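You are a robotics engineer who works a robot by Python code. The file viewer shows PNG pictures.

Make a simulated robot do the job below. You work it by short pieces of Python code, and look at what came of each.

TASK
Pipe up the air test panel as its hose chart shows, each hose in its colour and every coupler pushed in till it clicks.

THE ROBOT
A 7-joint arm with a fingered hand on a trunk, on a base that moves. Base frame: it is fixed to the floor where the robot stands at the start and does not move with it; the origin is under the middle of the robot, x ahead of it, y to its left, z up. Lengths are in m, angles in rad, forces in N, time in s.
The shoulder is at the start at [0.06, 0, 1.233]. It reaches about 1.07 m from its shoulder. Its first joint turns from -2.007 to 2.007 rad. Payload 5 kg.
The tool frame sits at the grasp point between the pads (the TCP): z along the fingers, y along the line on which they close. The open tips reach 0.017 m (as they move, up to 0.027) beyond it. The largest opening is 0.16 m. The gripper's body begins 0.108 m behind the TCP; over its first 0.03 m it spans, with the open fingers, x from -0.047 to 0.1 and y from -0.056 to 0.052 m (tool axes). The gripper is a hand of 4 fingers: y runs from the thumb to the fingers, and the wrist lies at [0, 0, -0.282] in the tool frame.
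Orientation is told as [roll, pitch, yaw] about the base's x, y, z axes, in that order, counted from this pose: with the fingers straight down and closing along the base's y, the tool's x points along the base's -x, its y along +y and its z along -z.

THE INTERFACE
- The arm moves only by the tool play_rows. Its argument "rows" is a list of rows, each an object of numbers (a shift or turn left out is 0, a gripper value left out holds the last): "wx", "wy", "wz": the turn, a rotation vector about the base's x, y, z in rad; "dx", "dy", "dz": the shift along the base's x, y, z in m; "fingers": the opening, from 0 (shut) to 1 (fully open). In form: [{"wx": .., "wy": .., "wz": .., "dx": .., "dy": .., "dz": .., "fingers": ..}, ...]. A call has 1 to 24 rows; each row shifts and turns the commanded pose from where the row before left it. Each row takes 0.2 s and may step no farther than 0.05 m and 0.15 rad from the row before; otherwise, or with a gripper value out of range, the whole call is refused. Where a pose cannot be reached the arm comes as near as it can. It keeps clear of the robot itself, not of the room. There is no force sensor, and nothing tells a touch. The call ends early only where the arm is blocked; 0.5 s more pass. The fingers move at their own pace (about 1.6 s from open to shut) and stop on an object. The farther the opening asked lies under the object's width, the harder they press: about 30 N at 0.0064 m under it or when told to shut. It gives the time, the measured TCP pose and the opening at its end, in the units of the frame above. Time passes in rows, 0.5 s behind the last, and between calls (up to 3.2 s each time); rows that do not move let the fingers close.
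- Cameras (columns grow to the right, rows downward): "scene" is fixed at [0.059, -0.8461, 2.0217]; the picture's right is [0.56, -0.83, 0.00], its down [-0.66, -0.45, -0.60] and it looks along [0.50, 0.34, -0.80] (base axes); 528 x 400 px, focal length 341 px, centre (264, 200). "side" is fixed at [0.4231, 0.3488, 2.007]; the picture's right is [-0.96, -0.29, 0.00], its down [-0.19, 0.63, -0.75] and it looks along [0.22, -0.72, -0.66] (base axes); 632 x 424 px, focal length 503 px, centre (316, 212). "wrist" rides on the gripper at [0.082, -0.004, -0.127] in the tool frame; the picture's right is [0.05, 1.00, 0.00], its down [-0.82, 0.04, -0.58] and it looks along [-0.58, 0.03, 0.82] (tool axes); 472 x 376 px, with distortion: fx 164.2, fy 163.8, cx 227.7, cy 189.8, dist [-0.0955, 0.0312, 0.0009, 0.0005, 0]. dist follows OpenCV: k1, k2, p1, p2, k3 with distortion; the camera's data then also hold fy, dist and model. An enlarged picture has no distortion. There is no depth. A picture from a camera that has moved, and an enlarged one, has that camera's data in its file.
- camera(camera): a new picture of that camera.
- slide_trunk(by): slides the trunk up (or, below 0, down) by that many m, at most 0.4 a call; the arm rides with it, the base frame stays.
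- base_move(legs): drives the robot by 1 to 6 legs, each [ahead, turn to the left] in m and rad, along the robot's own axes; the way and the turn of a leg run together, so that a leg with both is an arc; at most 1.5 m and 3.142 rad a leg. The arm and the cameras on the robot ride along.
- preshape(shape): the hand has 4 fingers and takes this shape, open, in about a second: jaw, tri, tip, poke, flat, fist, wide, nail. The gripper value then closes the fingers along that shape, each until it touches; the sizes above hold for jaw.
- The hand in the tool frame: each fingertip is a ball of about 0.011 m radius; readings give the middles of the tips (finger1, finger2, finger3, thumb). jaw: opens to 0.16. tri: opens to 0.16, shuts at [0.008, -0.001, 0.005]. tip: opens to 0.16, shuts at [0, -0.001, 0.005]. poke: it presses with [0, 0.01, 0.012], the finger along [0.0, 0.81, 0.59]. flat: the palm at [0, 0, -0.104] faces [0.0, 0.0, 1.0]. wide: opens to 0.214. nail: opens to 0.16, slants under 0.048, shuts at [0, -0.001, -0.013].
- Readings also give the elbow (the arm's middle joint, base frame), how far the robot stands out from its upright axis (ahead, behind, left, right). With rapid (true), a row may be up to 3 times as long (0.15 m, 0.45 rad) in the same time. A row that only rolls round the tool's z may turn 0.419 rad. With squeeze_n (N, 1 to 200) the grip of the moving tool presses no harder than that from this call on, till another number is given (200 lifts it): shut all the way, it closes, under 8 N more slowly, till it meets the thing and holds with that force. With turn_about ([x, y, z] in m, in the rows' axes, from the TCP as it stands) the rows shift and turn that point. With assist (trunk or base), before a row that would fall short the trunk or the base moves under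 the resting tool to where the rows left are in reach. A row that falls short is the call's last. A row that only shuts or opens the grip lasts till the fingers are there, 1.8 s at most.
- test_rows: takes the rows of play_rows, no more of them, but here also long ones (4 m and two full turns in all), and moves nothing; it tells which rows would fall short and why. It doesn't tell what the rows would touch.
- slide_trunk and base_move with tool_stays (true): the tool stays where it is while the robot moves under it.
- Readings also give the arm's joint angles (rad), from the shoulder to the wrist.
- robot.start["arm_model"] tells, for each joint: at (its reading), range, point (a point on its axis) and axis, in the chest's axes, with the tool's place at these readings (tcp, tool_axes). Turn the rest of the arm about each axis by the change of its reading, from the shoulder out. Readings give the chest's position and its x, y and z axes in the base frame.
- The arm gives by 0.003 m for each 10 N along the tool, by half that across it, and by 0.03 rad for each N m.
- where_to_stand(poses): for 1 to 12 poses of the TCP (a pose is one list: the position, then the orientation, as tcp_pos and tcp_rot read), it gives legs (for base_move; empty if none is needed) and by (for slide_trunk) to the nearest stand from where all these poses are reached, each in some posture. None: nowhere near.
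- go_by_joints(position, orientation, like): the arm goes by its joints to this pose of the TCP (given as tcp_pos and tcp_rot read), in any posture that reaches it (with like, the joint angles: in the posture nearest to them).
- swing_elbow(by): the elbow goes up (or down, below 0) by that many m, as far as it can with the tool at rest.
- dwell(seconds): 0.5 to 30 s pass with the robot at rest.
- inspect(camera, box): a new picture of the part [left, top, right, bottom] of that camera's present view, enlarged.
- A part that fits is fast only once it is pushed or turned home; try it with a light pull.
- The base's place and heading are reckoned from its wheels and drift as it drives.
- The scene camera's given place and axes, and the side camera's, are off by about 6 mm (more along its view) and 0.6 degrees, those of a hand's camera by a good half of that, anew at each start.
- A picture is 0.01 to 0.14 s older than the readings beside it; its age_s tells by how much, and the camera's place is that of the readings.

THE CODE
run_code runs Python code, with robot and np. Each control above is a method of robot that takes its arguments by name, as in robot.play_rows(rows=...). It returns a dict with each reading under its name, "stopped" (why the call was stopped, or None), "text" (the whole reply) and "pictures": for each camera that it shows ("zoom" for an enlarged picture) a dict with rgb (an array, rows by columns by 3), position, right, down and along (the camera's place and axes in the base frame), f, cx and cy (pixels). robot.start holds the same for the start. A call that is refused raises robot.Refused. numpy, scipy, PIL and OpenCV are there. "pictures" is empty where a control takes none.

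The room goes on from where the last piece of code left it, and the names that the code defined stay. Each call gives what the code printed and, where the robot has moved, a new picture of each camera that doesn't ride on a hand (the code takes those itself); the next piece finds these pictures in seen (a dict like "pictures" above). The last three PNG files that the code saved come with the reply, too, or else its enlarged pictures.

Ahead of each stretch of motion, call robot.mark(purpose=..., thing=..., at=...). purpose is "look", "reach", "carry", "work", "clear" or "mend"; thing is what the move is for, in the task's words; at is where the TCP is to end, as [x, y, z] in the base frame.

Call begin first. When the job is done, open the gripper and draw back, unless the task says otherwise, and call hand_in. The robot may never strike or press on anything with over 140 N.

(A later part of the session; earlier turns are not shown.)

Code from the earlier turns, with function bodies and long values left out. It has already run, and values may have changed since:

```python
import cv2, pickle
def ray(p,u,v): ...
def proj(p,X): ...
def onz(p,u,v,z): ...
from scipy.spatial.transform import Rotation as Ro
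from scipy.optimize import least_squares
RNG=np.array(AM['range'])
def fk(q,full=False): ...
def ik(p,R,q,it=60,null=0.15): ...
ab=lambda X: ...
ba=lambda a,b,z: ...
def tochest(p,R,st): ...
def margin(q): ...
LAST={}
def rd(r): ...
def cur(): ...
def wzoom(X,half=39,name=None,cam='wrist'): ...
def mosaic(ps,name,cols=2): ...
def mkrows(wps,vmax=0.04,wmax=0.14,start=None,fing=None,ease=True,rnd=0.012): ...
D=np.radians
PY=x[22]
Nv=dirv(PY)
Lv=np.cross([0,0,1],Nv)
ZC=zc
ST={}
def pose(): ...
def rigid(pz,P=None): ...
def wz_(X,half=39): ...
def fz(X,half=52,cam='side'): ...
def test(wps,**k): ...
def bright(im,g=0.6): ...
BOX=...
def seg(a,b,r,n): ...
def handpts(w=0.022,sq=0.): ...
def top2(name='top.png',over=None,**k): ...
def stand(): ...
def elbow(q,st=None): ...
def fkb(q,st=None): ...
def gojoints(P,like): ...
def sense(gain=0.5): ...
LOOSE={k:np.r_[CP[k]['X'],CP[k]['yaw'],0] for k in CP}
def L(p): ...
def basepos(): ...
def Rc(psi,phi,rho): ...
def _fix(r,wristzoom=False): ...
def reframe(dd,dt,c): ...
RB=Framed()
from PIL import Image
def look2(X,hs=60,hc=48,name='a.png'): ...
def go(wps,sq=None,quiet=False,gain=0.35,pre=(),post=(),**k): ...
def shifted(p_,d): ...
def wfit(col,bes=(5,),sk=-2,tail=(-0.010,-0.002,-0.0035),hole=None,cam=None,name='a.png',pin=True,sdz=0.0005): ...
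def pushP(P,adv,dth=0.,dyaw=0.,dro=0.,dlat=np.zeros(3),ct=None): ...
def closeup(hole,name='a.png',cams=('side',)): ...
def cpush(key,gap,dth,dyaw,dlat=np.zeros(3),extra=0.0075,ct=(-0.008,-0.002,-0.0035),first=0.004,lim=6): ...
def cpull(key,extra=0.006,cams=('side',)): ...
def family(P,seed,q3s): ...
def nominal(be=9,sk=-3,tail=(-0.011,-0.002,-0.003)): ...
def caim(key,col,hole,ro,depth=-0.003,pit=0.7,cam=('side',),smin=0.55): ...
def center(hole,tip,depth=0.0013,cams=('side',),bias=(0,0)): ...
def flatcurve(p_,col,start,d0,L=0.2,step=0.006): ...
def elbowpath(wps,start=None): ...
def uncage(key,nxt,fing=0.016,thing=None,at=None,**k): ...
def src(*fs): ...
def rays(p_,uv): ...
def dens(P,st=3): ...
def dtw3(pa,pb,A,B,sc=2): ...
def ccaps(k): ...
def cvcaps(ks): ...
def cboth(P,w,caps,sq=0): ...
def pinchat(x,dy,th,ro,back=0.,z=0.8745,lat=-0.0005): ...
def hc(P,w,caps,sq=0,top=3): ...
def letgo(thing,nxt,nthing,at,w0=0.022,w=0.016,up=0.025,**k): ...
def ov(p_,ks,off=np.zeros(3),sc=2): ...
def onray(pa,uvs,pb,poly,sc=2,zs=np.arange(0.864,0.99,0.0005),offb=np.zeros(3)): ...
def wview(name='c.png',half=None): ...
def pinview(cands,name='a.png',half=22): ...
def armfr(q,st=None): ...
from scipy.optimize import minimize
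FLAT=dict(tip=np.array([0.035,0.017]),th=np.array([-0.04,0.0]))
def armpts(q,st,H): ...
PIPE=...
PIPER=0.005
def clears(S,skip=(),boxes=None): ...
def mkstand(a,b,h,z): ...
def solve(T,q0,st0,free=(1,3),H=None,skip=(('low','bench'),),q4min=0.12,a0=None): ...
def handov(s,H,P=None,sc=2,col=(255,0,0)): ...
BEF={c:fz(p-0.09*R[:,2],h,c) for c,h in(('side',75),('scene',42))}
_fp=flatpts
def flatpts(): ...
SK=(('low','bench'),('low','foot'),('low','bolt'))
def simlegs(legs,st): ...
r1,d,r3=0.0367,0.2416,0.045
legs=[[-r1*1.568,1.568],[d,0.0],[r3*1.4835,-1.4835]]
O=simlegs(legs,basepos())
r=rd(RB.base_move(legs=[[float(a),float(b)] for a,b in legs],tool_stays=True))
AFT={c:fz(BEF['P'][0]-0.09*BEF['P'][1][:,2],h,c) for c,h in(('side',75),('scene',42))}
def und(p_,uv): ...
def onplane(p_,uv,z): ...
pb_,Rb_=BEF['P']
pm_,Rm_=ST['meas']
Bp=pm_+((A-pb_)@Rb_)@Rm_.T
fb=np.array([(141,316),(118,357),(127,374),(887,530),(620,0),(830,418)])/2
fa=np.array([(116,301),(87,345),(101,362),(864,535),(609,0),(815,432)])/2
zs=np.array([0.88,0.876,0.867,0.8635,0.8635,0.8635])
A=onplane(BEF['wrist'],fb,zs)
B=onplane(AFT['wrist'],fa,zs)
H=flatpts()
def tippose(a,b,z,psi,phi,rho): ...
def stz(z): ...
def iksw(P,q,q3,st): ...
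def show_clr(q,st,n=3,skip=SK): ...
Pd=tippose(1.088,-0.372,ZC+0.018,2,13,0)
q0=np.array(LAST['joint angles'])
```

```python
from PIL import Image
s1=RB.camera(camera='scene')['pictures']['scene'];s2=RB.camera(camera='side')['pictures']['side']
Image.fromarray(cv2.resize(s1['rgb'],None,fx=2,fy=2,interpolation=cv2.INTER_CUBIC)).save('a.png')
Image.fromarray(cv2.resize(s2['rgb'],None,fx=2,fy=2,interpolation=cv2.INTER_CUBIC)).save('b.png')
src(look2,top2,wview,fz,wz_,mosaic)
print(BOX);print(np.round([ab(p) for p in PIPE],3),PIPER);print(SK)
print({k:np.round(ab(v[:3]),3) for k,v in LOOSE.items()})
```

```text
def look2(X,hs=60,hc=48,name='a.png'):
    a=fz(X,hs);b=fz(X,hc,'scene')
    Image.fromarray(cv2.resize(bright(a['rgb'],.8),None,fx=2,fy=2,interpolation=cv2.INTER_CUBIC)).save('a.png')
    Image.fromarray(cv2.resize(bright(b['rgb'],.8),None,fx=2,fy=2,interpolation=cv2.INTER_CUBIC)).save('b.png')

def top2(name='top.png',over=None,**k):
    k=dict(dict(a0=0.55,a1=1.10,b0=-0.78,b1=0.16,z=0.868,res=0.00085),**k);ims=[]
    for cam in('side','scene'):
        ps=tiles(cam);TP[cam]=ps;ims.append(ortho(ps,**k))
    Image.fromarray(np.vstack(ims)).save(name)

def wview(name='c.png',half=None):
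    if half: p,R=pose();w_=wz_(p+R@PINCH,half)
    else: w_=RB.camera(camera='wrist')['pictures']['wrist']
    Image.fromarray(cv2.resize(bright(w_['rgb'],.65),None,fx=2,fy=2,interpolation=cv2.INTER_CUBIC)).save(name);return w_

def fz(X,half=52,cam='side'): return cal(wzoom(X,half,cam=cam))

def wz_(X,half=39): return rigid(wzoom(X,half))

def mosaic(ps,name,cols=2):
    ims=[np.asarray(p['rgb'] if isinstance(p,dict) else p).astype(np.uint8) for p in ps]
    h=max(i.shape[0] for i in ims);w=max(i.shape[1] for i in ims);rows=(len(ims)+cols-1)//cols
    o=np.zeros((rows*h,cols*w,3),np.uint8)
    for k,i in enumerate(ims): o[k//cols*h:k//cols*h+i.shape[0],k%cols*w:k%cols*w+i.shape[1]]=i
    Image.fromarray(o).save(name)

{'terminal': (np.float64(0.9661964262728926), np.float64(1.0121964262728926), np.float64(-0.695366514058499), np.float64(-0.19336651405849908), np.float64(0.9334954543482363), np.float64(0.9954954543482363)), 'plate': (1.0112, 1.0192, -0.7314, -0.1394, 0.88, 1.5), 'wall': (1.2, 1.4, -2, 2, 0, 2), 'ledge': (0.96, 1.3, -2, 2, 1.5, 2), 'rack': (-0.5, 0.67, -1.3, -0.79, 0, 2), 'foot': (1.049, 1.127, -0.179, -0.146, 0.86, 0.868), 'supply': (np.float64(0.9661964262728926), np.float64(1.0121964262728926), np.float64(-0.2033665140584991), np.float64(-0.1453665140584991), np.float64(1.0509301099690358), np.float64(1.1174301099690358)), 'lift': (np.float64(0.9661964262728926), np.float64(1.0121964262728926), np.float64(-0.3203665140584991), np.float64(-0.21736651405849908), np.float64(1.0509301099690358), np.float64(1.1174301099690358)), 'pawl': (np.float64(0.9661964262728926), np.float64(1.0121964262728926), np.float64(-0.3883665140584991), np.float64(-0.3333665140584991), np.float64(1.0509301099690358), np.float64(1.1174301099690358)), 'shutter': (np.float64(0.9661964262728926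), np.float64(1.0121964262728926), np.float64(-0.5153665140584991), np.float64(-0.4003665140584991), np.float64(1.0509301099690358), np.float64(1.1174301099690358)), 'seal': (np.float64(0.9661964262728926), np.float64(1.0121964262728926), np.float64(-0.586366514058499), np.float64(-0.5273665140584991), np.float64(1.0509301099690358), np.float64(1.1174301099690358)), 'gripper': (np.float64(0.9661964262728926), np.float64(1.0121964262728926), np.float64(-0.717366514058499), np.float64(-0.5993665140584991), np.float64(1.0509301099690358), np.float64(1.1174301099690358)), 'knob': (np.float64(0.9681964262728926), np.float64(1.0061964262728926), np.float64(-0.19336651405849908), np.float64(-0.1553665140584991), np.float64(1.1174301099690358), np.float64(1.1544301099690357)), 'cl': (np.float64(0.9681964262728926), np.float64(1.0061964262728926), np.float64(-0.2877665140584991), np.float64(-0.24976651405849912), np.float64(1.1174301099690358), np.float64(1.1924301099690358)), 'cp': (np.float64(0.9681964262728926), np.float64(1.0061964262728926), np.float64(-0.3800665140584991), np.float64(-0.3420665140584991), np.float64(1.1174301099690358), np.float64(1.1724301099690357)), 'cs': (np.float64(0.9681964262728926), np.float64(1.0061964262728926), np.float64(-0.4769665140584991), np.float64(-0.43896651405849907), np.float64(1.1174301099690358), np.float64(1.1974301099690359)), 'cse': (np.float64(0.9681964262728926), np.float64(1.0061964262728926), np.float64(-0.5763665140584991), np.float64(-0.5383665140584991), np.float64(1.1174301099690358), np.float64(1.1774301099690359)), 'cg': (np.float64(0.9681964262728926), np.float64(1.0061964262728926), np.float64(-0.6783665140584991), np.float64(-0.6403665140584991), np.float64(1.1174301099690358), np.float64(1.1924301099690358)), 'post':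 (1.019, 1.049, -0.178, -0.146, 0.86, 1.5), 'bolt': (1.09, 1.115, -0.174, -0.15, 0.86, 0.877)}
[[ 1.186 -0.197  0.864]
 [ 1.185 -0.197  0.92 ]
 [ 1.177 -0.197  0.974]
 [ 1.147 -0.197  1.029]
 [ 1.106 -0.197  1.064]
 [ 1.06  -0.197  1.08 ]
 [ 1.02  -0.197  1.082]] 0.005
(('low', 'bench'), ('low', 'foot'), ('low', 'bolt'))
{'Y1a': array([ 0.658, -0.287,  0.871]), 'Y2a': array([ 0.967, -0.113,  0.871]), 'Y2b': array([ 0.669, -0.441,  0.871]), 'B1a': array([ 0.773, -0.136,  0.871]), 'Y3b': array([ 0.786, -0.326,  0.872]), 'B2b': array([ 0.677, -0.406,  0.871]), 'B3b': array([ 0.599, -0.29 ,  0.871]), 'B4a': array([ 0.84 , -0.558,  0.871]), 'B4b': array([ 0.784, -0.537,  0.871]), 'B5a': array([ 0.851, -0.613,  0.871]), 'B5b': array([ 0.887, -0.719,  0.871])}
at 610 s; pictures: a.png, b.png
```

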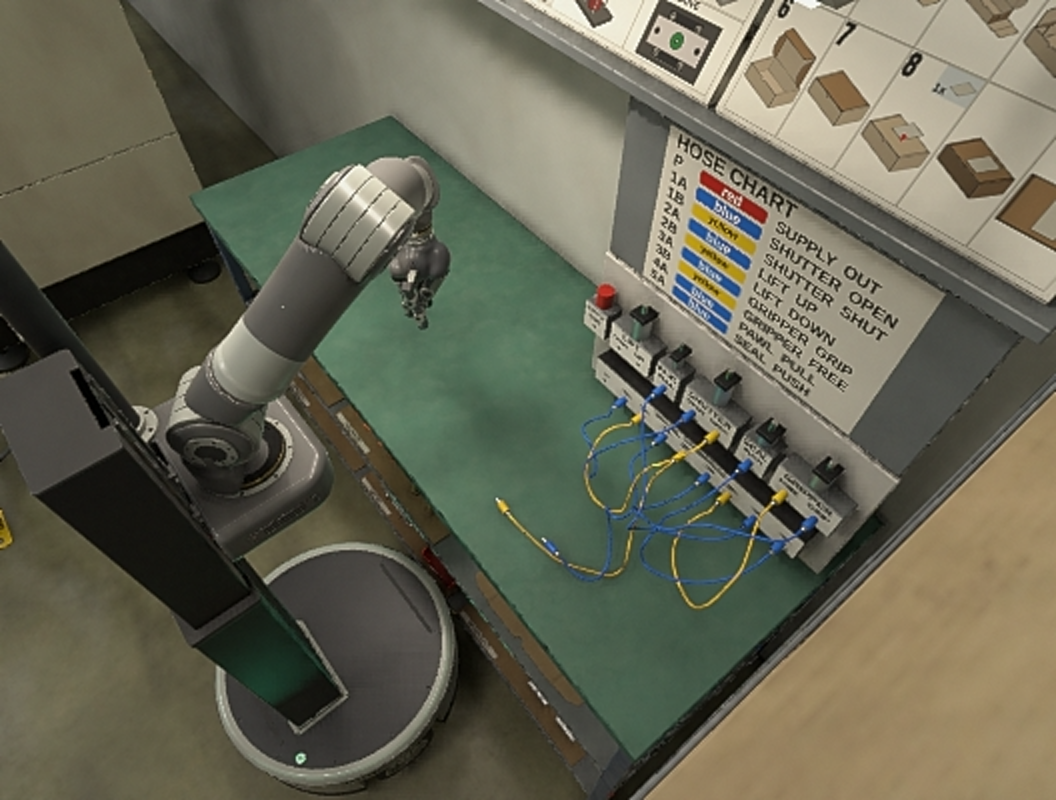

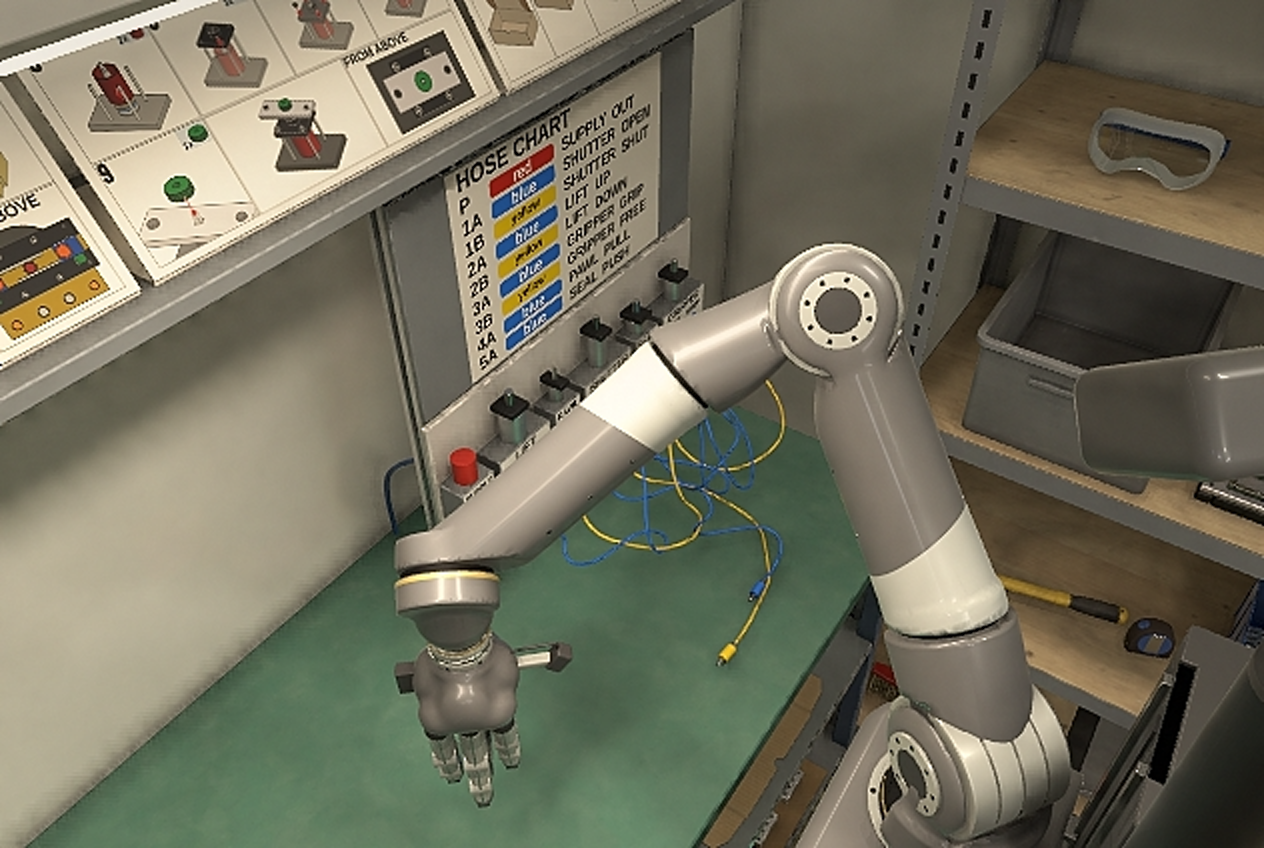

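```python
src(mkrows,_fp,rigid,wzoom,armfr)
P1=tippose(1.0,0.0,0.98,35,35,0);print(ab(P1[0]),ab(pose()[0]))
```

```text
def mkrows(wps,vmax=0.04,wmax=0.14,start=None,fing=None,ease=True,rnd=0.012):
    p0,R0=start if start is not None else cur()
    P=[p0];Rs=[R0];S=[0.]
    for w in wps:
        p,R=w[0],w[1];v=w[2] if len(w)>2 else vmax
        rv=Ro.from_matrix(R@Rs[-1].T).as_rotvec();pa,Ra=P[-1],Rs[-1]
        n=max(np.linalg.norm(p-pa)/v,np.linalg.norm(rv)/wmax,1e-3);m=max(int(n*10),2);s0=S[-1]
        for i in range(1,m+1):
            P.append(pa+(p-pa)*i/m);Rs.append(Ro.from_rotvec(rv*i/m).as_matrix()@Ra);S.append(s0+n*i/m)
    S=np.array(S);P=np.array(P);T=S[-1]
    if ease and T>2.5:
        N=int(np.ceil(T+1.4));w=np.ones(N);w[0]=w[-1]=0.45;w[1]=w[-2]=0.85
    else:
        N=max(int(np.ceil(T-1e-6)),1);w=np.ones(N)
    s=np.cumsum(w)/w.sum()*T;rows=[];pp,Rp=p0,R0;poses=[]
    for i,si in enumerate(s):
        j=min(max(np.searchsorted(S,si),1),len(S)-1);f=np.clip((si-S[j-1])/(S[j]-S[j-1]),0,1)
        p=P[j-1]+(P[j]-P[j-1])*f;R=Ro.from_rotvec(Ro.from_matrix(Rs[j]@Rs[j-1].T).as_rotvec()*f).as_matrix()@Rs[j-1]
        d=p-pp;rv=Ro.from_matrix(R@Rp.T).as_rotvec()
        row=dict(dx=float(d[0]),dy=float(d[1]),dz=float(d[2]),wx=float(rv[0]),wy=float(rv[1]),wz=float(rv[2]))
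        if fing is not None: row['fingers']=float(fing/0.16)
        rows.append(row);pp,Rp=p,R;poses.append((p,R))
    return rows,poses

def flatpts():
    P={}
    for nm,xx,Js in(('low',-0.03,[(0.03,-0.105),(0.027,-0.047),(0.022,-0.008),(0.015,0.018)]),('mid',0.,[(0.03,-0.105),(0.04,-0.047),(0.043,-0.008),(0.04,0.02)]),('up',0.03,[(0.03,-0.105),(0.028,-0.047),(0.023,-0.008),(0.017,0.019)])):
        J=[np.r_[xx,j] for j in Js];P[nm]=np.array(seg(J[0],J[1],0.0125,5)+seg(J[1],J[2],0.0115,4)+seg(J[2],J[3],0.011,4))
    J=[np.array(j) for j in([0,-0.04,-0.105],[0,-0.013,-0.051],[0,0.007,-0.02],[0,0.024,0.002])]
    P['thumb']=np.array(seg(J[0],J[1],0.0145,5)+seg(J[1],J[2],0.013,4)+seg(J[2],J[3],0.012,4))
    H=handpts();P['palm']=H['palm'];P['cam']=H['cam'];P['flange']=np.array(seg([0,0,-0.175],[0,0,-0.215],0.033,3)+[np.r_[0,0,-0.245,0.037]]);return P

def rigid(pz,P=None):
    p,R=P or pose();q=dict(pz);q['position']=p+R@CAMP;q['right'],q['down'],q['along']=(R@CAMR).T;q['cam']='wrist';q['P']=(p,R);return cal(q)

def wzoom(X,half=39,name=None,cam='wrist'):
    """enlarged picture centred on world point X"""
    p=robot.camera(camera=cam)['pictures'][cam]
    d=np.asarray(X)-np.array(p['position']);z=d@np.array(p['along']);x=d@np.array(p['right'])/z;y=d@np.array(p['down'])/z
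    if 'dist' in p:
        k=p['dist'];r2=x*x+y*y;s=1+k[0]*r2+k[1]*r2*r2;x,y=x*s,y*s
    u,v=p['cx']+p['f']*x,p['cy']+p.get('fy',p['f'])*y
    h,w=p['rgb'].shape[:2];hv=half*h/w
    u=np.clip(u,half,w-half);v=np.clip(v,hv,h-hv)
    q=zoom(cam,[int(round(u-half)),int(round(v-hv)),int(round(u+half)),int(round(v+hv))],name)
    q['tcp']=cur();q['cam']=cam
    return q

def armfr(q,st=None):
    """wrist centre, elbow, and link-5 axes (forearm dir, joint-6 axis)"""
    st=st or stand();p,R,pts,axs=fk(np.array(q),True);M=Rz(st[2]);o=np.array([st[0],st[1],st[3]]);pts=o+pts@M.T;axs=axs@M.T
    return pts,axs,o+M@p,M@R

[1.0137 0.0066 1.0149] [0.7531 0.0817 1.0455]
at 610 s; pictures: none, as the robot has not moved
```

```python
RB.mark(purpose='reach',thing='red hose behind the panel',at=[float(v) for v in tippose(1.088,-0.372,ZC+0.018,2,13,0)[0]])
p,R=pose()
go([(p+ba(0.04,-0.005,0.005)-ba(0,0,0),R)],fing=0.16,vmax=0.012)
print(LAST['fingertips'],LAST['width'])
```

```text
rows 5 t 611.7 at [0.7936 0.0767 1.0508] dev mm [ 1.5 -0.1  0.8] [0.001 0.001 0.001] w 0.0 q [0.574, 0.71, 1.127, 1.929, -1.094, 1.192, -1.689]
[[0.0302, 0.0037, 0.0159], [-0.0003, 0.04, 0.0202], [-0.0302, 0.0116, 0.0166], [-0.0004, 0.0235, 0.0032]] 0.0
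at 612 s; pictures: scene, side
```

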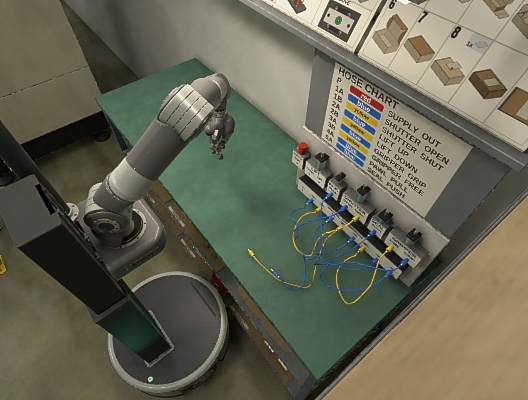

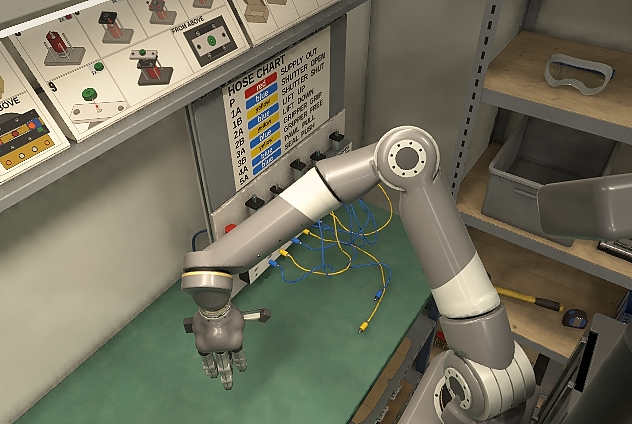

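```python
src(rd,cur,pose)
r=RB.camera(camera='wrist');print(r['text']);print({k:v for k,v in LAST.items() if k not in('pictures','text')})
Image.fromarray(cv2.resize(bright(r['pictures']['wrist']['rgb'],.7),None,fx=2,fy=2,interpolation=cv2.INTER_CUBIC)).save('c.png')
look2(pose()[0],40,32)
```

```text
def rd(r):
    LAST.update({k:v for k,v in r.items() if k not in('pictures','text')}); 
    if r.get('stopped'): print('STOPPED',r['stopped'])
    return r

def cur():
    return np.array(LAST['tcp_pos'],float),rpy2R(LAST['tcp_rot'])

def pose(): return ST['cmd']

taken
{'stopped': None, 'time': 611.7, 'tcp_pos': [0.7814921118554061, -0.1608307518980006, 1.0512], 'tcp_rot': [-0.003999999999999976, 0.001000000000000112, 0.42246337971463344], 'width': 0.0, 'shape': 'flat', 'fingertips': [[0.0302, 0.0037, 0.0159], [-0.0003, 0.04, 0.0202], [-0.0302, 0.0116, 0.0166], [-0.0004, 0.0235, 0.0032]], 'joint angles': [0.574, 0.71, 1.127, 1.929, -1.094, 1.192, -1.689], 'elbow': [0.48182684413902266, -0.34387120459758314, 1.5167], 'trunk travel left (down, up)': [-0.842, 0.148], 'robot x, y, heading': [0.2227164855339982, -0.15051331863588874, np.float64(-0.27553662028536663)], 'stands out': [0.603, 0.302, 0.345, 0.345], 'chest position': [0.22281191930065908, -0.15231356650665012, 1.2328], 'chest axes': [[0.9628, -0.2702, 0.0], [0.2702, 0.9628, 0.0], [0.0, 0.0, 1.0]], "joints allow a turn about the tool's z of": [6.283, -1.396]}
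at 612 s; pictures: c.png, a.png, b.png
```

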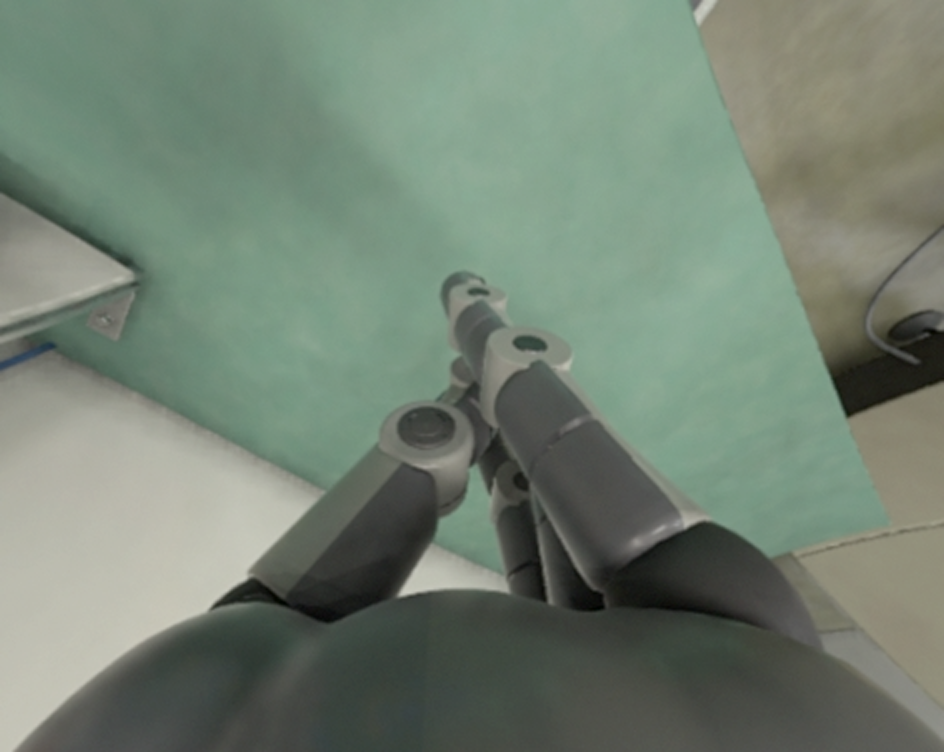

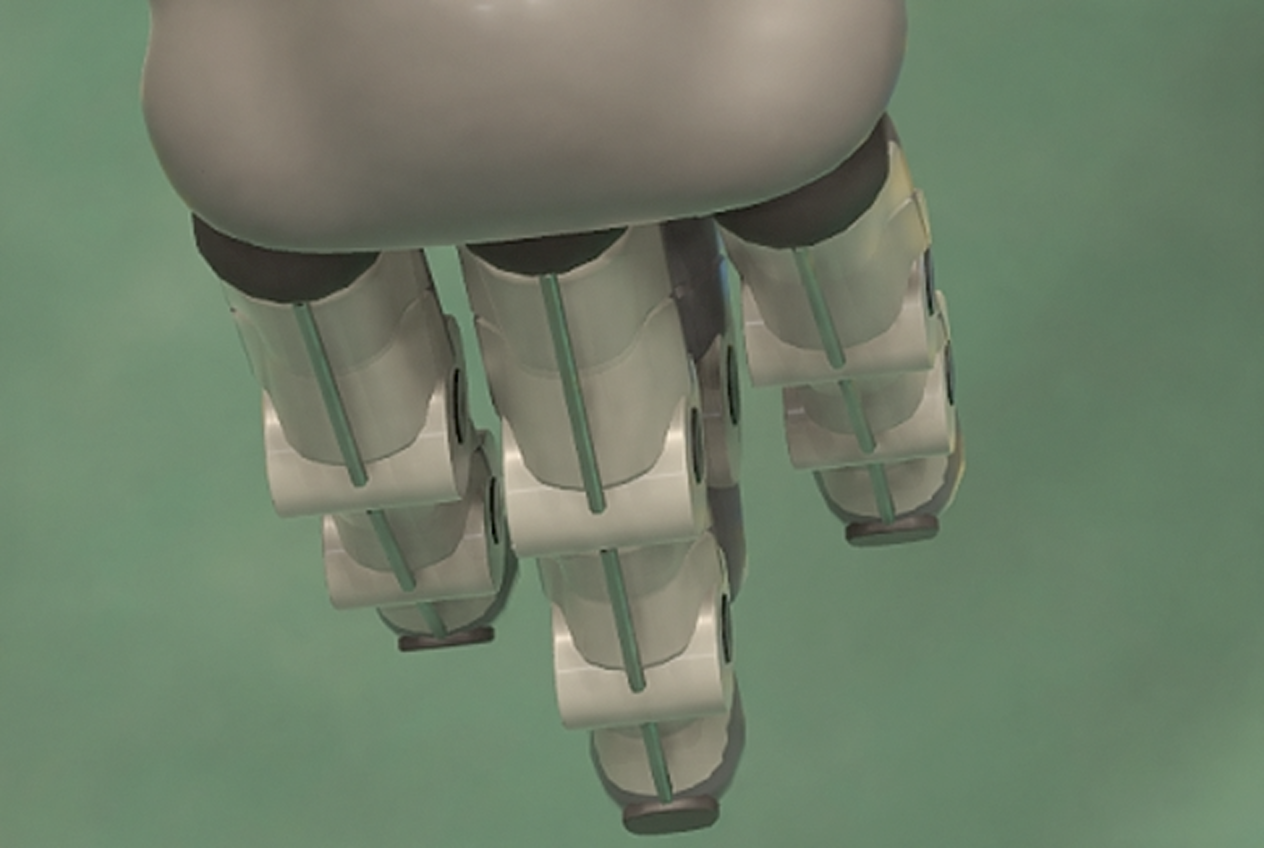

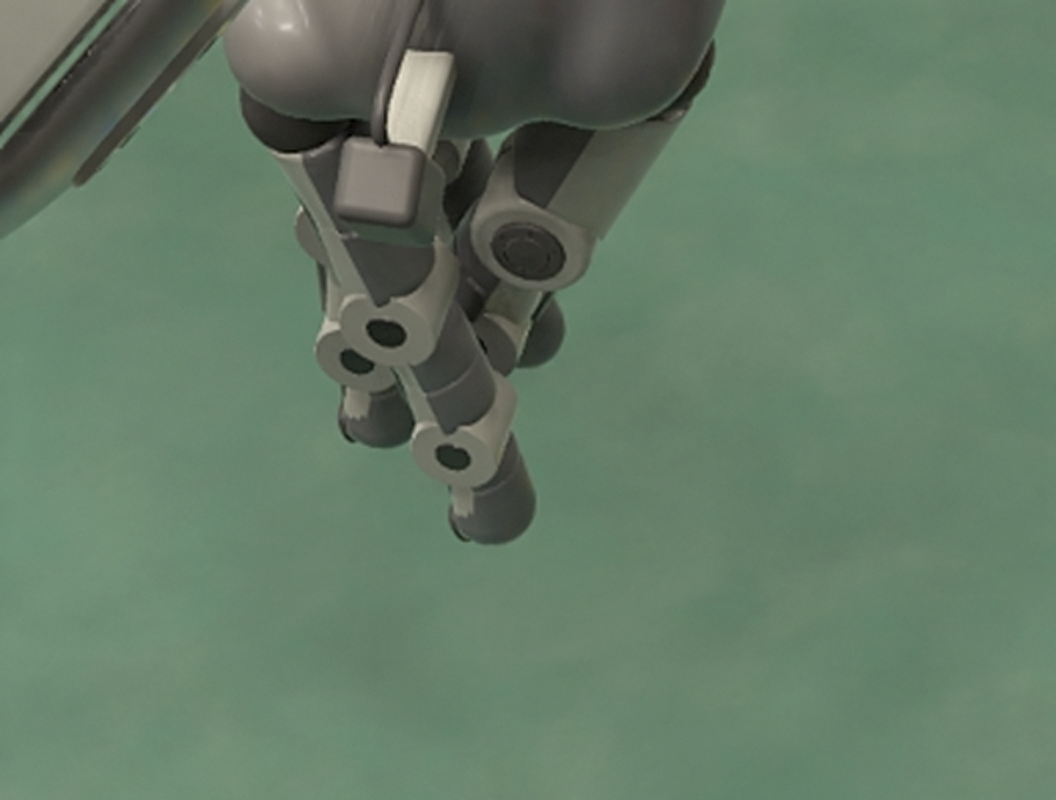

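```python
FLAT['tip']=np.array([0.0116,0.0166])
def _fp():
    P={}
    for nm,xx,Js in(('low',-0.03,[(0.03,-0.105),(0.03,-0.047),(0.022,-0.009),(0.0116,0.0166)]),('mid',0.,[(0.03,-0.105),(0.04,-0.047),(0.043,-0.008),(0.04,0.02)]),('up',0.03,[(0.03,-0.105),(0.027,-0.047),(0.016,-0.009),(0.0037,0.0159)])):
        J=[np.r_[xx,j] for j in Js];P[nm]=np.array(seg(J[0],J[1],0.0125,5)+seg(J[1],J[2],0.0115,4)+seg(J[2],J[3],0.011,4))
    J=[np.array(j) for j in([0,-0.04,-0.105],[0,-0.013,-0.051],[0,0.007,-0.02],[0,0.024,0.002])]
    P['thumb']=np.array(seg(J[0],J[1],0.0145,5)+seg(J[1],J[2],0.013,4)+seg(J[2],J[3],0.012,4))
    H=handpts();P['palm']=H['palm'];P['cam']=H['cam'];P['flange']=np.array(seg([0,0,-0.175],[0,0,-0.215],0.033,3)+[np.r_[0,0,-0.245,0.037]]);return P
H=flatpts()
P1=tippose(1.0,0.0,0.98,35,35,0)
like=np.array([-0.49,0.92,-0.1,1.48,2.31,-1.16,0.97])
q1,e=iksw(P1,like,-0.1,stand());print(np.round(q1,2),e)
q0=np.array(LAST['joint angles'])
for f in np.linspace(0,1,11):
    q=q0+(q1-q0)*f;p,R=fkb(q,stand());print(round(f,1),np.round(ab(p),3),show_clr(q,stand(),2))
```

```text
[-0.49  0.91 -0.1   1.5   2.3  -1.15  0.98] 1.2061516230232883e-09
0.0 [0.792 0.079 1.05 ] [(156, 'mid', 'bench'), (160, 'up', 'bench')]
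0.1 [0.793 0.155 1.033] [(143, 'up', 'bench'), (148, 'mid', 'bench')]
0.2 [0.817 0.219 1.027] [(141, 'up', 'bench'), (151, 'mid', 'bench')]
0.3 [0.863 0.263 1.023] [(144, 'up', 'bench'), (154, 'mid', 'bench')]
0.4 [0.924 0.279 1.018] [(144, 'up', 'bench'), (150, 'mid', 'bench')]
0.5 [0.987 0.265 1.01 ] [(139, 'mid', 'bench'), (140, 'up', 'bench')]
0.6 [1.039 0.224 1.   ] [(109, 'mid', 'wall'), (127, 'mid', 'bench')]
0.7 [1.07  0.165 0.994] [(88, 'up', 'wall'), (90, 'mid', 'wall')]
0.8 [1.075 0.101 0.994] [(82, 'up', 'wall'), (103, 'mid', 'wall')]
0.9 [1.054 0.044 1.001] [(110, 'up', 'wall'), (119, 'mid', 'bench')]
1.0 [1.012 0.004 1.014] [(98, 'mid', 'plate'), (105, 'up', 'plate')]
at 612 s; pictures: none, as the robot has not moved
```

```python
gojoints(P1,q1)
print(LAST['fingertips'],stand())
w=wview('c.png')
```

```text
t 618.3 at [1.0116 0.0039 1.0143] dev [0.  0.6 0.6] q [-0.492, 0.908, -0.094, 1.501, 2.29, -1.155, 0.981] elbow [0.61 0.08 1.44]
[[0.0302, 0.0037, 0.0159], [-0.0003, 0.04, 0.0202], [-0.0302, 0.0116, 0.0166], [-0.0004, 0.0235, 0.0032]] (0.2227164855339982, -0.15051331863588874, np.float64(-0.27553662028536663), 1.2335)
at 618 s; pictures: scene, side, c.png
```

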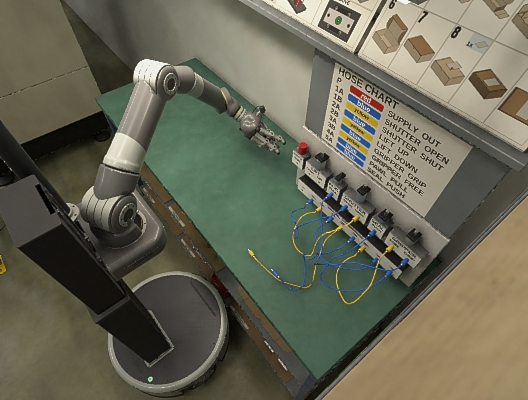

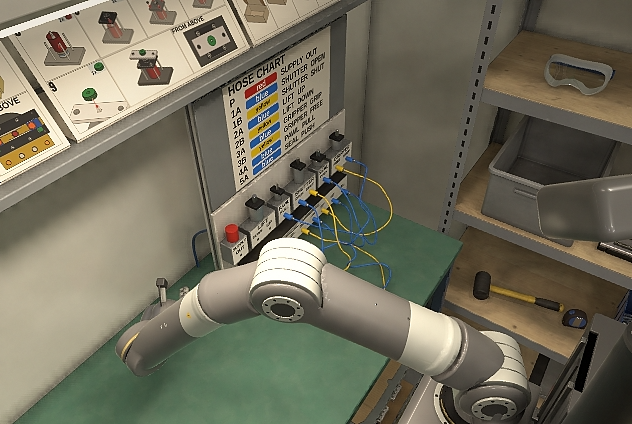

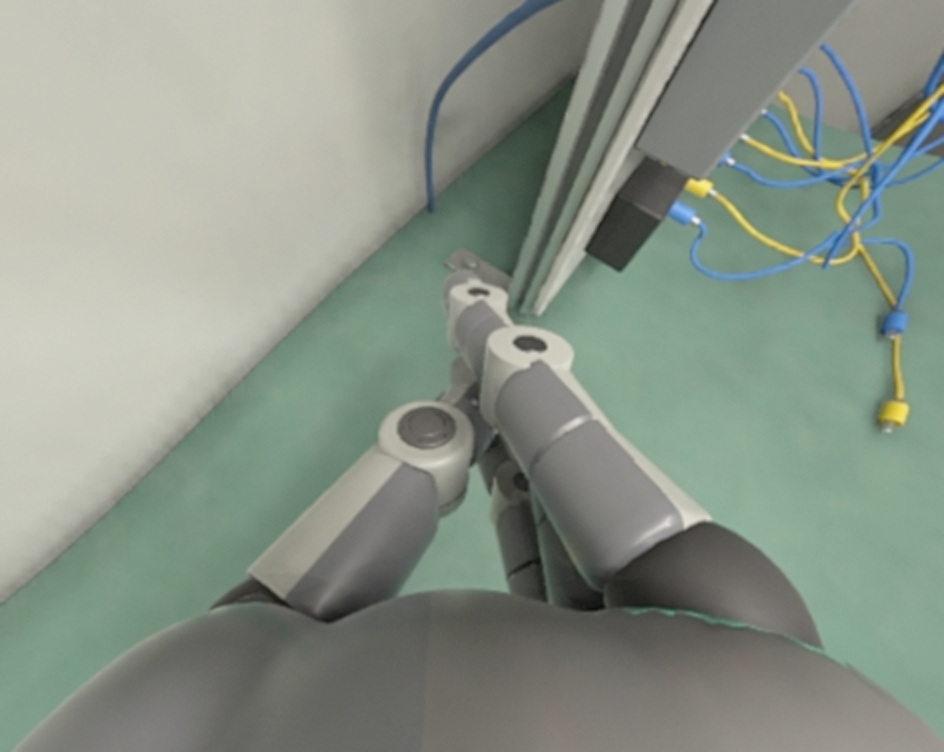

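```python
sa=ab(np.r_[stand()[0],stand()[1],0]);print(sa,np.degrees(stand()[2]-PY))
qd=np.array([-0.04,1.33,-0.3,0.49,2.58,-1.69,0.71])
for z in(0.96,0.985,1.01,1.04,1.07):
    y,s=solve(ba(1.088,-0.372,ZC+0.018),qd,[sa[0],sa[1],np.degrees(stand()[2]-PY),z],free=(),q4min=0.4,skip=SK)
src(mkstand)
```

```text
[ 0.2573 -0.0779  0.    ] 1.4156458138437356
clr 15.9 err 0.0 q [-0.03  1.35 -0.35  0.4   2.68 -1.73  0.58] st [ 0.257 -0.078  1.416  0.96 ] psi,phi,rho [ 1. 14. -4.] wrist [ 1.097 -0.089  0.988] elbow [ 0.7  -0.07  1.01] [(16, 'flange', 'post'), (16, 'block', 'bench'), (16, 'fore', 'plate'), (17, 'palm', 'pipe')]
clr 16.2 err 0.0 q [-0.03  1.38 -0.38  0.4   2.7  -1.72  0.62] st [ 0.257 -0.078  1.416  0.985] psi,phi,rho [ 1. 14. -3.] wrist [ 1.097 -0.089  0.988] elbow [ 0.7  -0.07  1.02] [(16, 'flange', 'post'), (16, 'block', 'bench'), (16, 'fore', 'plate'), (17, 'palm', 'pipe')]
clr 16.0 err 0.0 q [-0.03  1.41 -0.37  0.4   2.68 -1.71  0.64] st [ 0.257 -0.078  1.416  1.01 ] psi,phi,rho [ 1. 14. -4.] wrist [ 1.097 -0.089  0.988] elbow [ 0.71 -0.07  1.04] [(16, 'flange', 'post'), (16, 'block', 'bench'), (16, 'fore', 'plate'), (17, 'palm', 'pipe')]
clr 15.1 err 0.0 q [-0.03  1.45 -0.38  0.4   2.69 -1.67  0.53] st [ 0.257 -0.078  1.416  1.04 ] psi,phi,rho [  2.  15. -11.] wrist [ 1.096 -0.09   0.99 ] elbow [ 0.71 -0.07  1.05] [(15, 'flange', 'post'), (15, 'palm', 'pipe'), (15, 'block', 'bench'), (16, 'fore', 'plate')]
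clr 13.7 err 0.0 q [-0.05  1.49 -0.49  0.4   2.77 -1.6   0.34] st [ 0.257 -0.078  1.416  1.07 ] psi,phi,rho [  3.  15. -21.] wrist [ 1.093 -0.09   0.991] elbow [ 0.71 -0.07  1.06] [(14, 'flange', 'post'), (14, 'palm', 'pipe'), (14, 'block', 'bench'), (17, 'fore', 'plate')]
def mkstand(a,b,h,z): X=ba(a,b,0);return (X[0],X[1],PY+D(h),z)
at 618 s; pictures: none, as the robot has not moved
```

```python
X=ba(0.42,-0.078,1.03)
a=fz(X,110,'scene');b=fz(X,110,'side')
ims=[]
for s in(a,b):
    im=cv2.resize(bright(s['rgb'],.8),None,fx=1.5,fy=1.5)
    for z_,c in((1.03,(255,0,0)),(0.8635,(0,255,0))):
        for aa in(0.46,0.56):
            uv=proj(s,np.array([ba(aa,bb,z_) for bb in np.linspace(-0.25,0.1,8)]))*1.5
            cv2.polylines(im,[uv.astype(np.int32)],False,c,1)
    ims.append(im)
mosaic(ims,'a.png');print(robot.start.get('stands out'))
```

```text
[0.503, 0.302, 0.372, 0.345]
at 618 s; pictures: a.png
```

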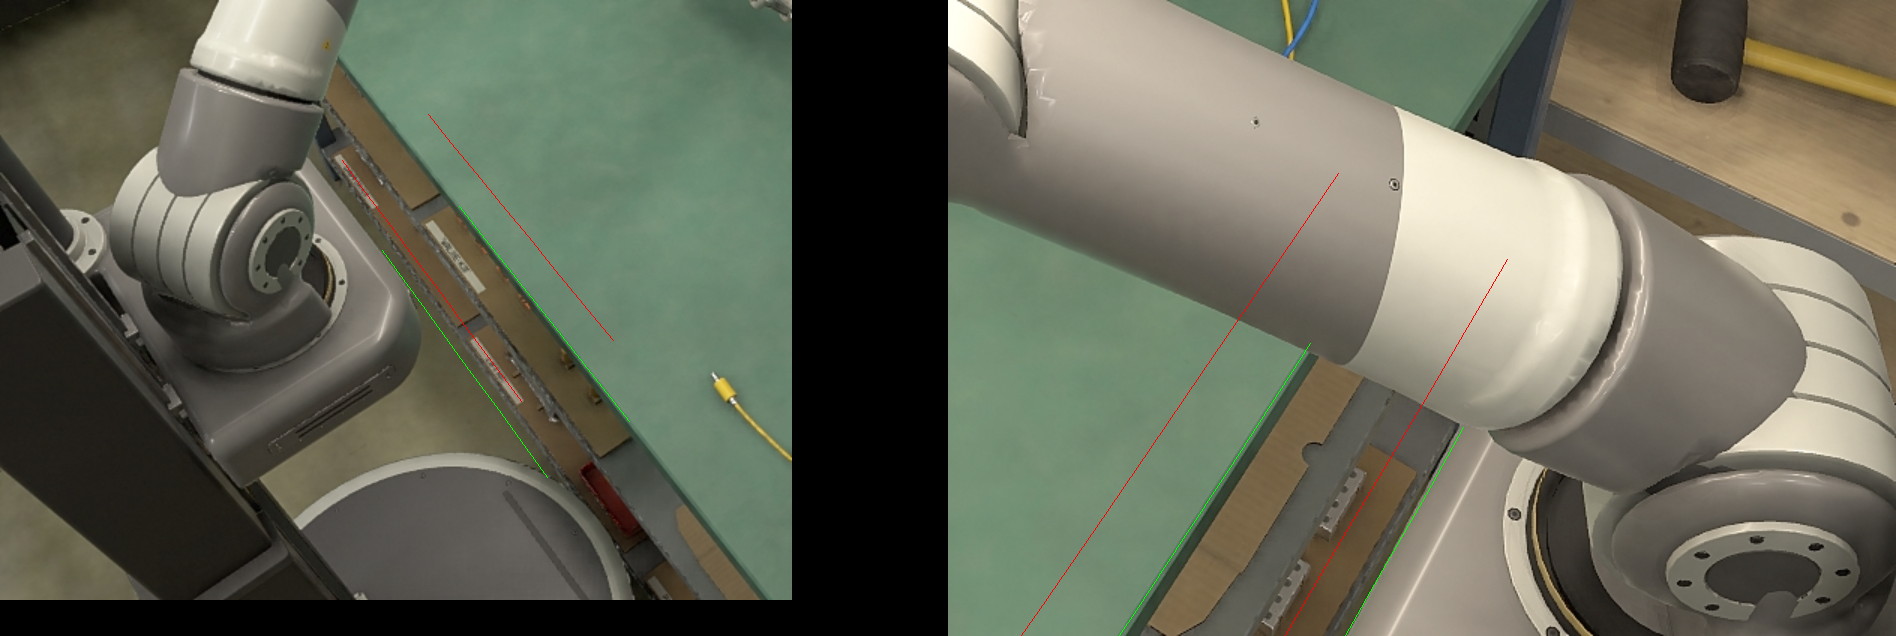

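```python
r=rd(RB.slide_trunk(by=-0.223,tool_stays=True));print(r['text'][:300]);sense(1)
print(ab(pose()[0]),LAST['joint angles'],stand(),ab(np.array(LAST['elbow'])))
```

```text
time: 622.1
tcp_pos: [0.9854, -0.3004, 1.0139]
tcp_rot: [0.003, 0.964, 1.891]
width: 0.0
shape: flat
fingertips: [[0.0302, 0.0037, 0.0159], [-0.0003, 0.04, 0.0202], [-0.0302, 0.0116, 0.0166], [-0.0004, 0.0235, 0.0032]]
joint angles: [-0.456, 0.599, -0.042, 1.419, 2.505, -1.398, 0.684]
elbow: [0.5467
[1.0118 0.0043 1.0144] [-0.456, 0.599, -0.042, 1.419, 2.505, -1.398, 0.684] (0.2227164855339982, -0.15051331863588874, np.float64(-0.27553662028536663), 1.0129) [0.5432 0.0362 1.3096]
at 622 s; pictures: scene, side
```

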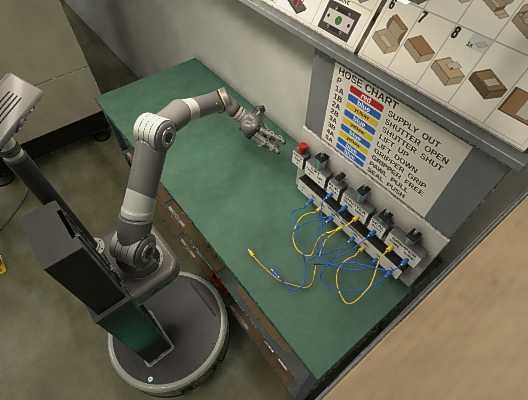

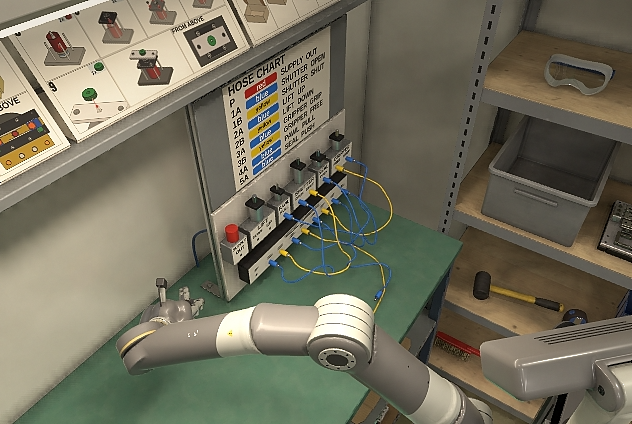

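```python
def pchk(wps,q3s=None,q=None,start=None,st=None,show=True,skip=SK,step=0.012):
    st=st or stand();q=np.array(LAST['joint angles']) if q is None else q;start=start or pose();out=[]
    _,ps=mkrows([w[:2] for w in wps],start=start,vmax=step,wmax=0.06,ease=False)
    for P in ps:
        if q3s is None: q,e=ik(*tochest(*P,st),q,it=20,null=0.0)
        else: q,e=iksw(P,q,q3s,st)
        c=sorted(clears(armpts(q,st,H)[0],skip))[:2];out.append((ab(P[0]+P[1]@np.r_[-0.03,FLAT['tip']]),q.copy(),e,c))
    if show:
        for o in out[::max(1,len(out)//12)]+[out[-1]]: print(np.round(o[0],3),np.round(o[1],2),'e%.4f'%o[2],'m%.2f'%margin(o[1]),[(round(1000*c[0]),c[1],c[2]) for c in o[3]])
    m=min(out,key=lambda o:o[3][0][0]);print('min',np.round(m[0],3),[(round(1000*c[0]),c[1],c[2]) for c in m[3]]);return out[-1][1]
W=[tippose(1.115,-0.05,0.935,18,17,0)]
pchk(W);print(RNG);test(W)
```

```text
[ 1.011 -0.004  0.976] [-0.46  0.65 -0.06  1.37  2.5  -1.42  0.7 ] e0.0000 m0.36 [(93, 'mid', 'plate'), (101, 'mid', 'post')]
[ 1.021 -0.009  0.972] [-0.46  0.69 -0.07  1.32  2.51 -1.46  0.73] e0.0000 m0.36 [(89, 'mid', 'plate'), (96, 'mid', 'post')]
[ 1.032 -0.013  0.968] [-0.46  0.74 -0.09  1.26  2.51 -1.49  0.74] e0.0000 m0.35 [(85, 'mid', 'plate'), (92, 'mid', 'post')]
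[ 1.042 -0.018  0.964] [-0.47  0.8  -0.11  1.2   2.52 -1.52  0.76] e0.0000 m0.34 [(82, 'mid', 'plate'), (88, 'mid', 'post')]
[ 1.053 -0.022  0.959] [-0.47  0.85 -0.12  1.13  2.53 -1.56  0.77] e0.0000 m0.33 [(80, 'mid', 'plate'), (85, 'mid', 'post')]
[ 1.063 -0.027  0.955] [-0.46  0.91 -0.13  1.06  2.54 -1.6   0.78] e0.0000 m0.32 [(79, 'mid', 'plate'), (82, 'mid', 'post')]
[ 1.073 -0.032  0.951] [-0.46  0.97 -0.15  0.97  2.56 -1.64  0.79] e0.0000 m0.30 [(78, 'mid', 'post'), (79, 'mid', 'plate')]
[ 1.084 -0.036  0.947] [-0.45  1.03 -0.16  0.88  2.58 -1.69  0.8 ] e0.0000 m0.29 [(76, 'mid', 'post'), (80, 'mid', 'plate')]
[ 1.094 -0.041  0.943] [-0.44  1.11 -0.17  0.77  2.6  -1.74  0.8 ] e0.0000 m0.27 [(75, 'mid', 'post'), (80, 'up', 'wall')]
[ 1.105 -0.045  0.939] [-0.42  1.2  -0.18  0.62  2.62 -1.81  0.79] e0.0000 m0.24 [(67, 'thumb', 'wall'), (70, 'palm', 'wall')]
[ 1.115 -0.05   0.935] [-0.39  1.34 -0.17  0.37  2.66 -1.91  0.75] e0.0000 m0.21 [(55, 'thumb', 'wall'), (57, 'palm', 'wall')]
[ 1.115 -0.05   0.935] [-0.39  1.34 -0.17  0.37  2.66 -1.91  0.75] e0.0000 m0.21 [(55, 'thumb', 'wall'), (57, 'palm', 'wall')]
min [ 1.115 -0.05   0.935] [(55, 'thumb', 'wall'), (57, 'palm', 'wall')]
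[[-1.9548  1.9548]
 [-0.3142  2.7053]
 [-2.5656  2.5656]
 [ 0.0349  2.5656]
 [-2.8623  2.8623]
 [-2.8623  2.8623]
 [-3.002   3.002 ]]
5 rows: every row is in reach
at 622 s; pictures: scene, side
```

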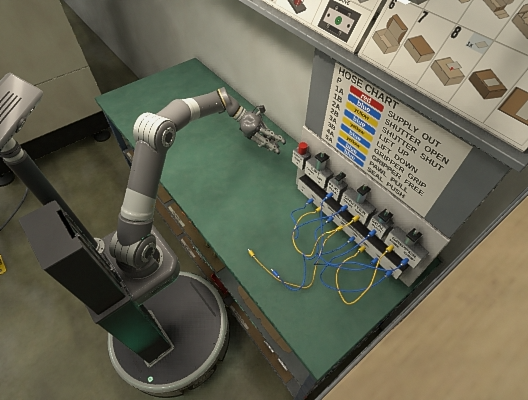

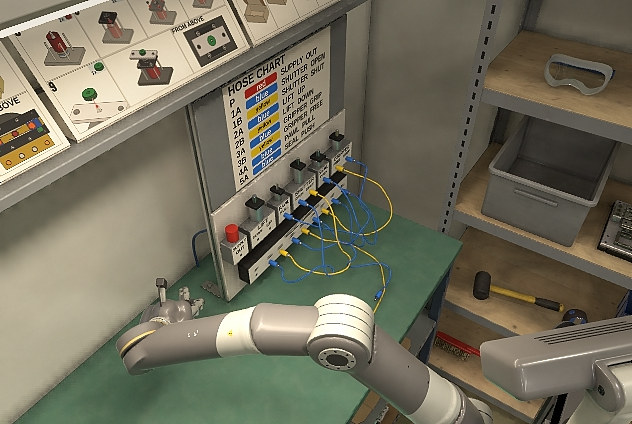

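```python
tipT=np.r_[-0.03,FLAT['tip']]
def angs(R):
    z=R[:,2];psi=np.degrees(np.arctan2(z@Nv,-z@Lv));phi=-np.degrees(np.arcsin(z[2]));R0=Rc(psi,phi,0);return np.array([psi,phi,np.degrees(np.arctan2(R[:,0]@R0[:,1],R[:,0]@R0[:,0]))])
def solve2(T,mask,q0,ref,wt=(0.1,0.1,0.06),q4min=0.42,skip=SK,cap=0.03,zmin=None,q3r=(-0.45,0.1),st=None,pw=0.0):
    """T=(a,b,z) with mask telling the fixed ones; ref=(psi,phi,rho)"""
    st=st or stand();T=np.array(T);mask=np.array(mask,bool)
    def tp(y): p,R=fkb(y[:7],st);return np.array([(p+R@tipT)@Nv,(p+R@tipT)@Lv,(p+R@tipT)[2]]),R
    def cons(y):
        c=(np.array([c[0] for c in clears(armpts(y[:7],st,H)[0],skip)])-y[7])*10
        return np.r_[c,10*(tp(y)[0][2]-zmin)] if zmin else c
    def obj(y):
        t,R=tp(y);return -10*y[7]+1e-3*np.sum((np.array(wt)*(angs(R)-ref))**2)*10+pw*np.sum((t-T)[~mask]**2)
    bd=[(lo+0.12,hi-0.12) for lo,hi in RNG];bd[3]=(q4min,2.4);bd[2]=q3r;bd+=[(-0.1,cap)]
    s=minimize(obj,np.r_[q0,0],method='SLSQP',bounds=bd,constraints=[dict(type='ineq',fun=cons),dict(type='eq',fun=lambda y:10*(tp(y)[0]-T)[mask])],options=dict(maxiter=100,ftol=1e-6))
    y=s.x;t,R=tp(y);print('clr %.1f'%(1000*y[7]),'tip',np.round(t,3),'ang',np.round(angs(R),1),'q',np.round(y[:7],2),show_clr(y[:7],st,4,skip));return y[:7],np.r_[t,angs(R)]
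q=np.array([-0.03,1.41,-0.37,0.42,2.68,-1.71,0.64]);ref=np.array([1,14,-3.])
q,t=solve2((1.088,-0.372,ZC+0.024),(1,1,1),q,ref);PATH=[t]
for b_ in(-0.35,-0.33,-0.31,-0.29,-0.27,-0.24,-0.21,-0.18,-0.15,-0.12,-0.08):
    q,t=solve2((t[0],b_,t[2]),(0,1,0),q,t[3:],zmin=ZC+0.02 if b_<-0.22 else ZC+0.035,pw=20);PATH.append(t)
```

```text
clr 15.3 tip [ 1.088 -0.372  0.895] ang [ 0.9 13.8 -2.5] q [-0.04  1.4  -0.38  0.42  2.68 -1.7   0.66] [(15, 'palm', 'pipe'), (15, 'flange', 'post'), (16, 'fore', 'plate'), (17, 'palm', 'post')]
clr 11.1 tip [ 1.094 -0.35   0.891] ang [ 0.2 24.7 16.8] q [-0.    1.32 -0.23  0.42  2.74 -1.73  0.94] [(11, 'palm', 'pipe'), (11, 'fore', 'plate'), (11, 'palm', 'post'), (14, 'flange', 'post')]
clr 4.2 tip [ 1.09  -0.33   0.891] ang [-0.8 31.1 19.8] q [ 0.03  1.28 -0.08  0.42  2.74 -1.79  1.01] [(4, 'palm', 'post'), (4, 'palm', 'pipe'), (8, 'flange', 'pipe'), (10, 'fore', 'plate')]
clr -4.4 tip [ 1.096 -0.31   0.891] ang [-0.6 33.7 29.3] q [ 0.03  1.27 -0.01  0.42  2.74 -1.82  1.19] [(-4, 'palm', 'post'), (-4, 'palm', 'pipe'), (10, 'flange', 'post'), (11, 'flange', 'pipe')]
clr -4.5 tip [ 1.1   -0.29   0.891] ang [ 2.9 30.2  9.1] q [ 0.    1.29  0.06  0.42  2.6  -1.81  0.85] [(-4, 'palm', 'pipe'), (-4, 'cam', 'pipe'), (-4, 'palm', 'post'), (7, 'thumb', 'pipe')]
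clr 15.6 tip [ 1.126 -0.27   0.891] ang [ 9.1 15.2  1.8] q [-0.13  1.38 -0.23  0.42  2.56 -1.71  0.74] [(16, 'palm', 'post'), (16, 'thumb', 'pipe'), (18, 'block', 'bolt'), (21, 'block', 'foot')]
clr 26.6 tip [ 1.125 -0.24   0.908] ang [10.4 10.1 -5. ] q [-0.19  1.4  -0.25  0.42  2.52 -1.76  0.67] [(27, 'palm', 'post'), (27, 'thumb', 'pipe'), (27, 'low', 'post'), (27, 'block', 'bench')]
clr 30.0 tip [ 1.139 -0.21   0.906] ang [14.7 14.   9.9] q [-0.23  1.29 -0.25  0.59  2.51 -1.64  0.92] [(30, 'up', 'pipe'), (30, 'thumb', 'wall'), (30, 'mid', 'post'), (31, 'up', 'post')]
clr 30.0 tip [ 1.137 -0.18   0.906] ang [12.7 13.4 16.6] q [-0.25  1.37 -0.25  0.42  2.6  -1.78  1.04] [(30, 'up', 'pipe'), (30, 'mid', 'post'), (30, 'palm', 'wall'), (33, 'thumb', 'wall')]
clr 30.0 tip [ 1.135 -0.15   0.906] ang [13.8 13.4 16.9] q [-0.29  1.37 -0.25  0.42  2.61 -1.8   1.06] [(33, 'mid', 'post'), (34, 'palm', 'wall'), (37, 'thumb', 'wall'), (37, 'mid', 'bolt')]
clr 30.0 tip [ 1.134 -0.12   0.906] ang [15.2 13.5 17.4] q [-0.33  1.37 -0.24  0.42  2.61 -1.82  1.08] [(38, 'mid', 'bolt'), (39, 'palm', 'wall'), (41, 'thumb', 'wall'), (41, 'block', 'bench')]
clr 30.0 tip [ 1.132 -0.08   0.906] ang [17.3 13.5 17.9] q [-0.37  1.37 -0.24  0.42  2.62 -1.84  1.1 ] [(41, 'block', 'bench'), (46, 'palm', 'wall'), (48, 'thumb', 'wall'), (50, 'mid', 'bench')]
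at 622 s; pictures: none, as the robot has not moved
```

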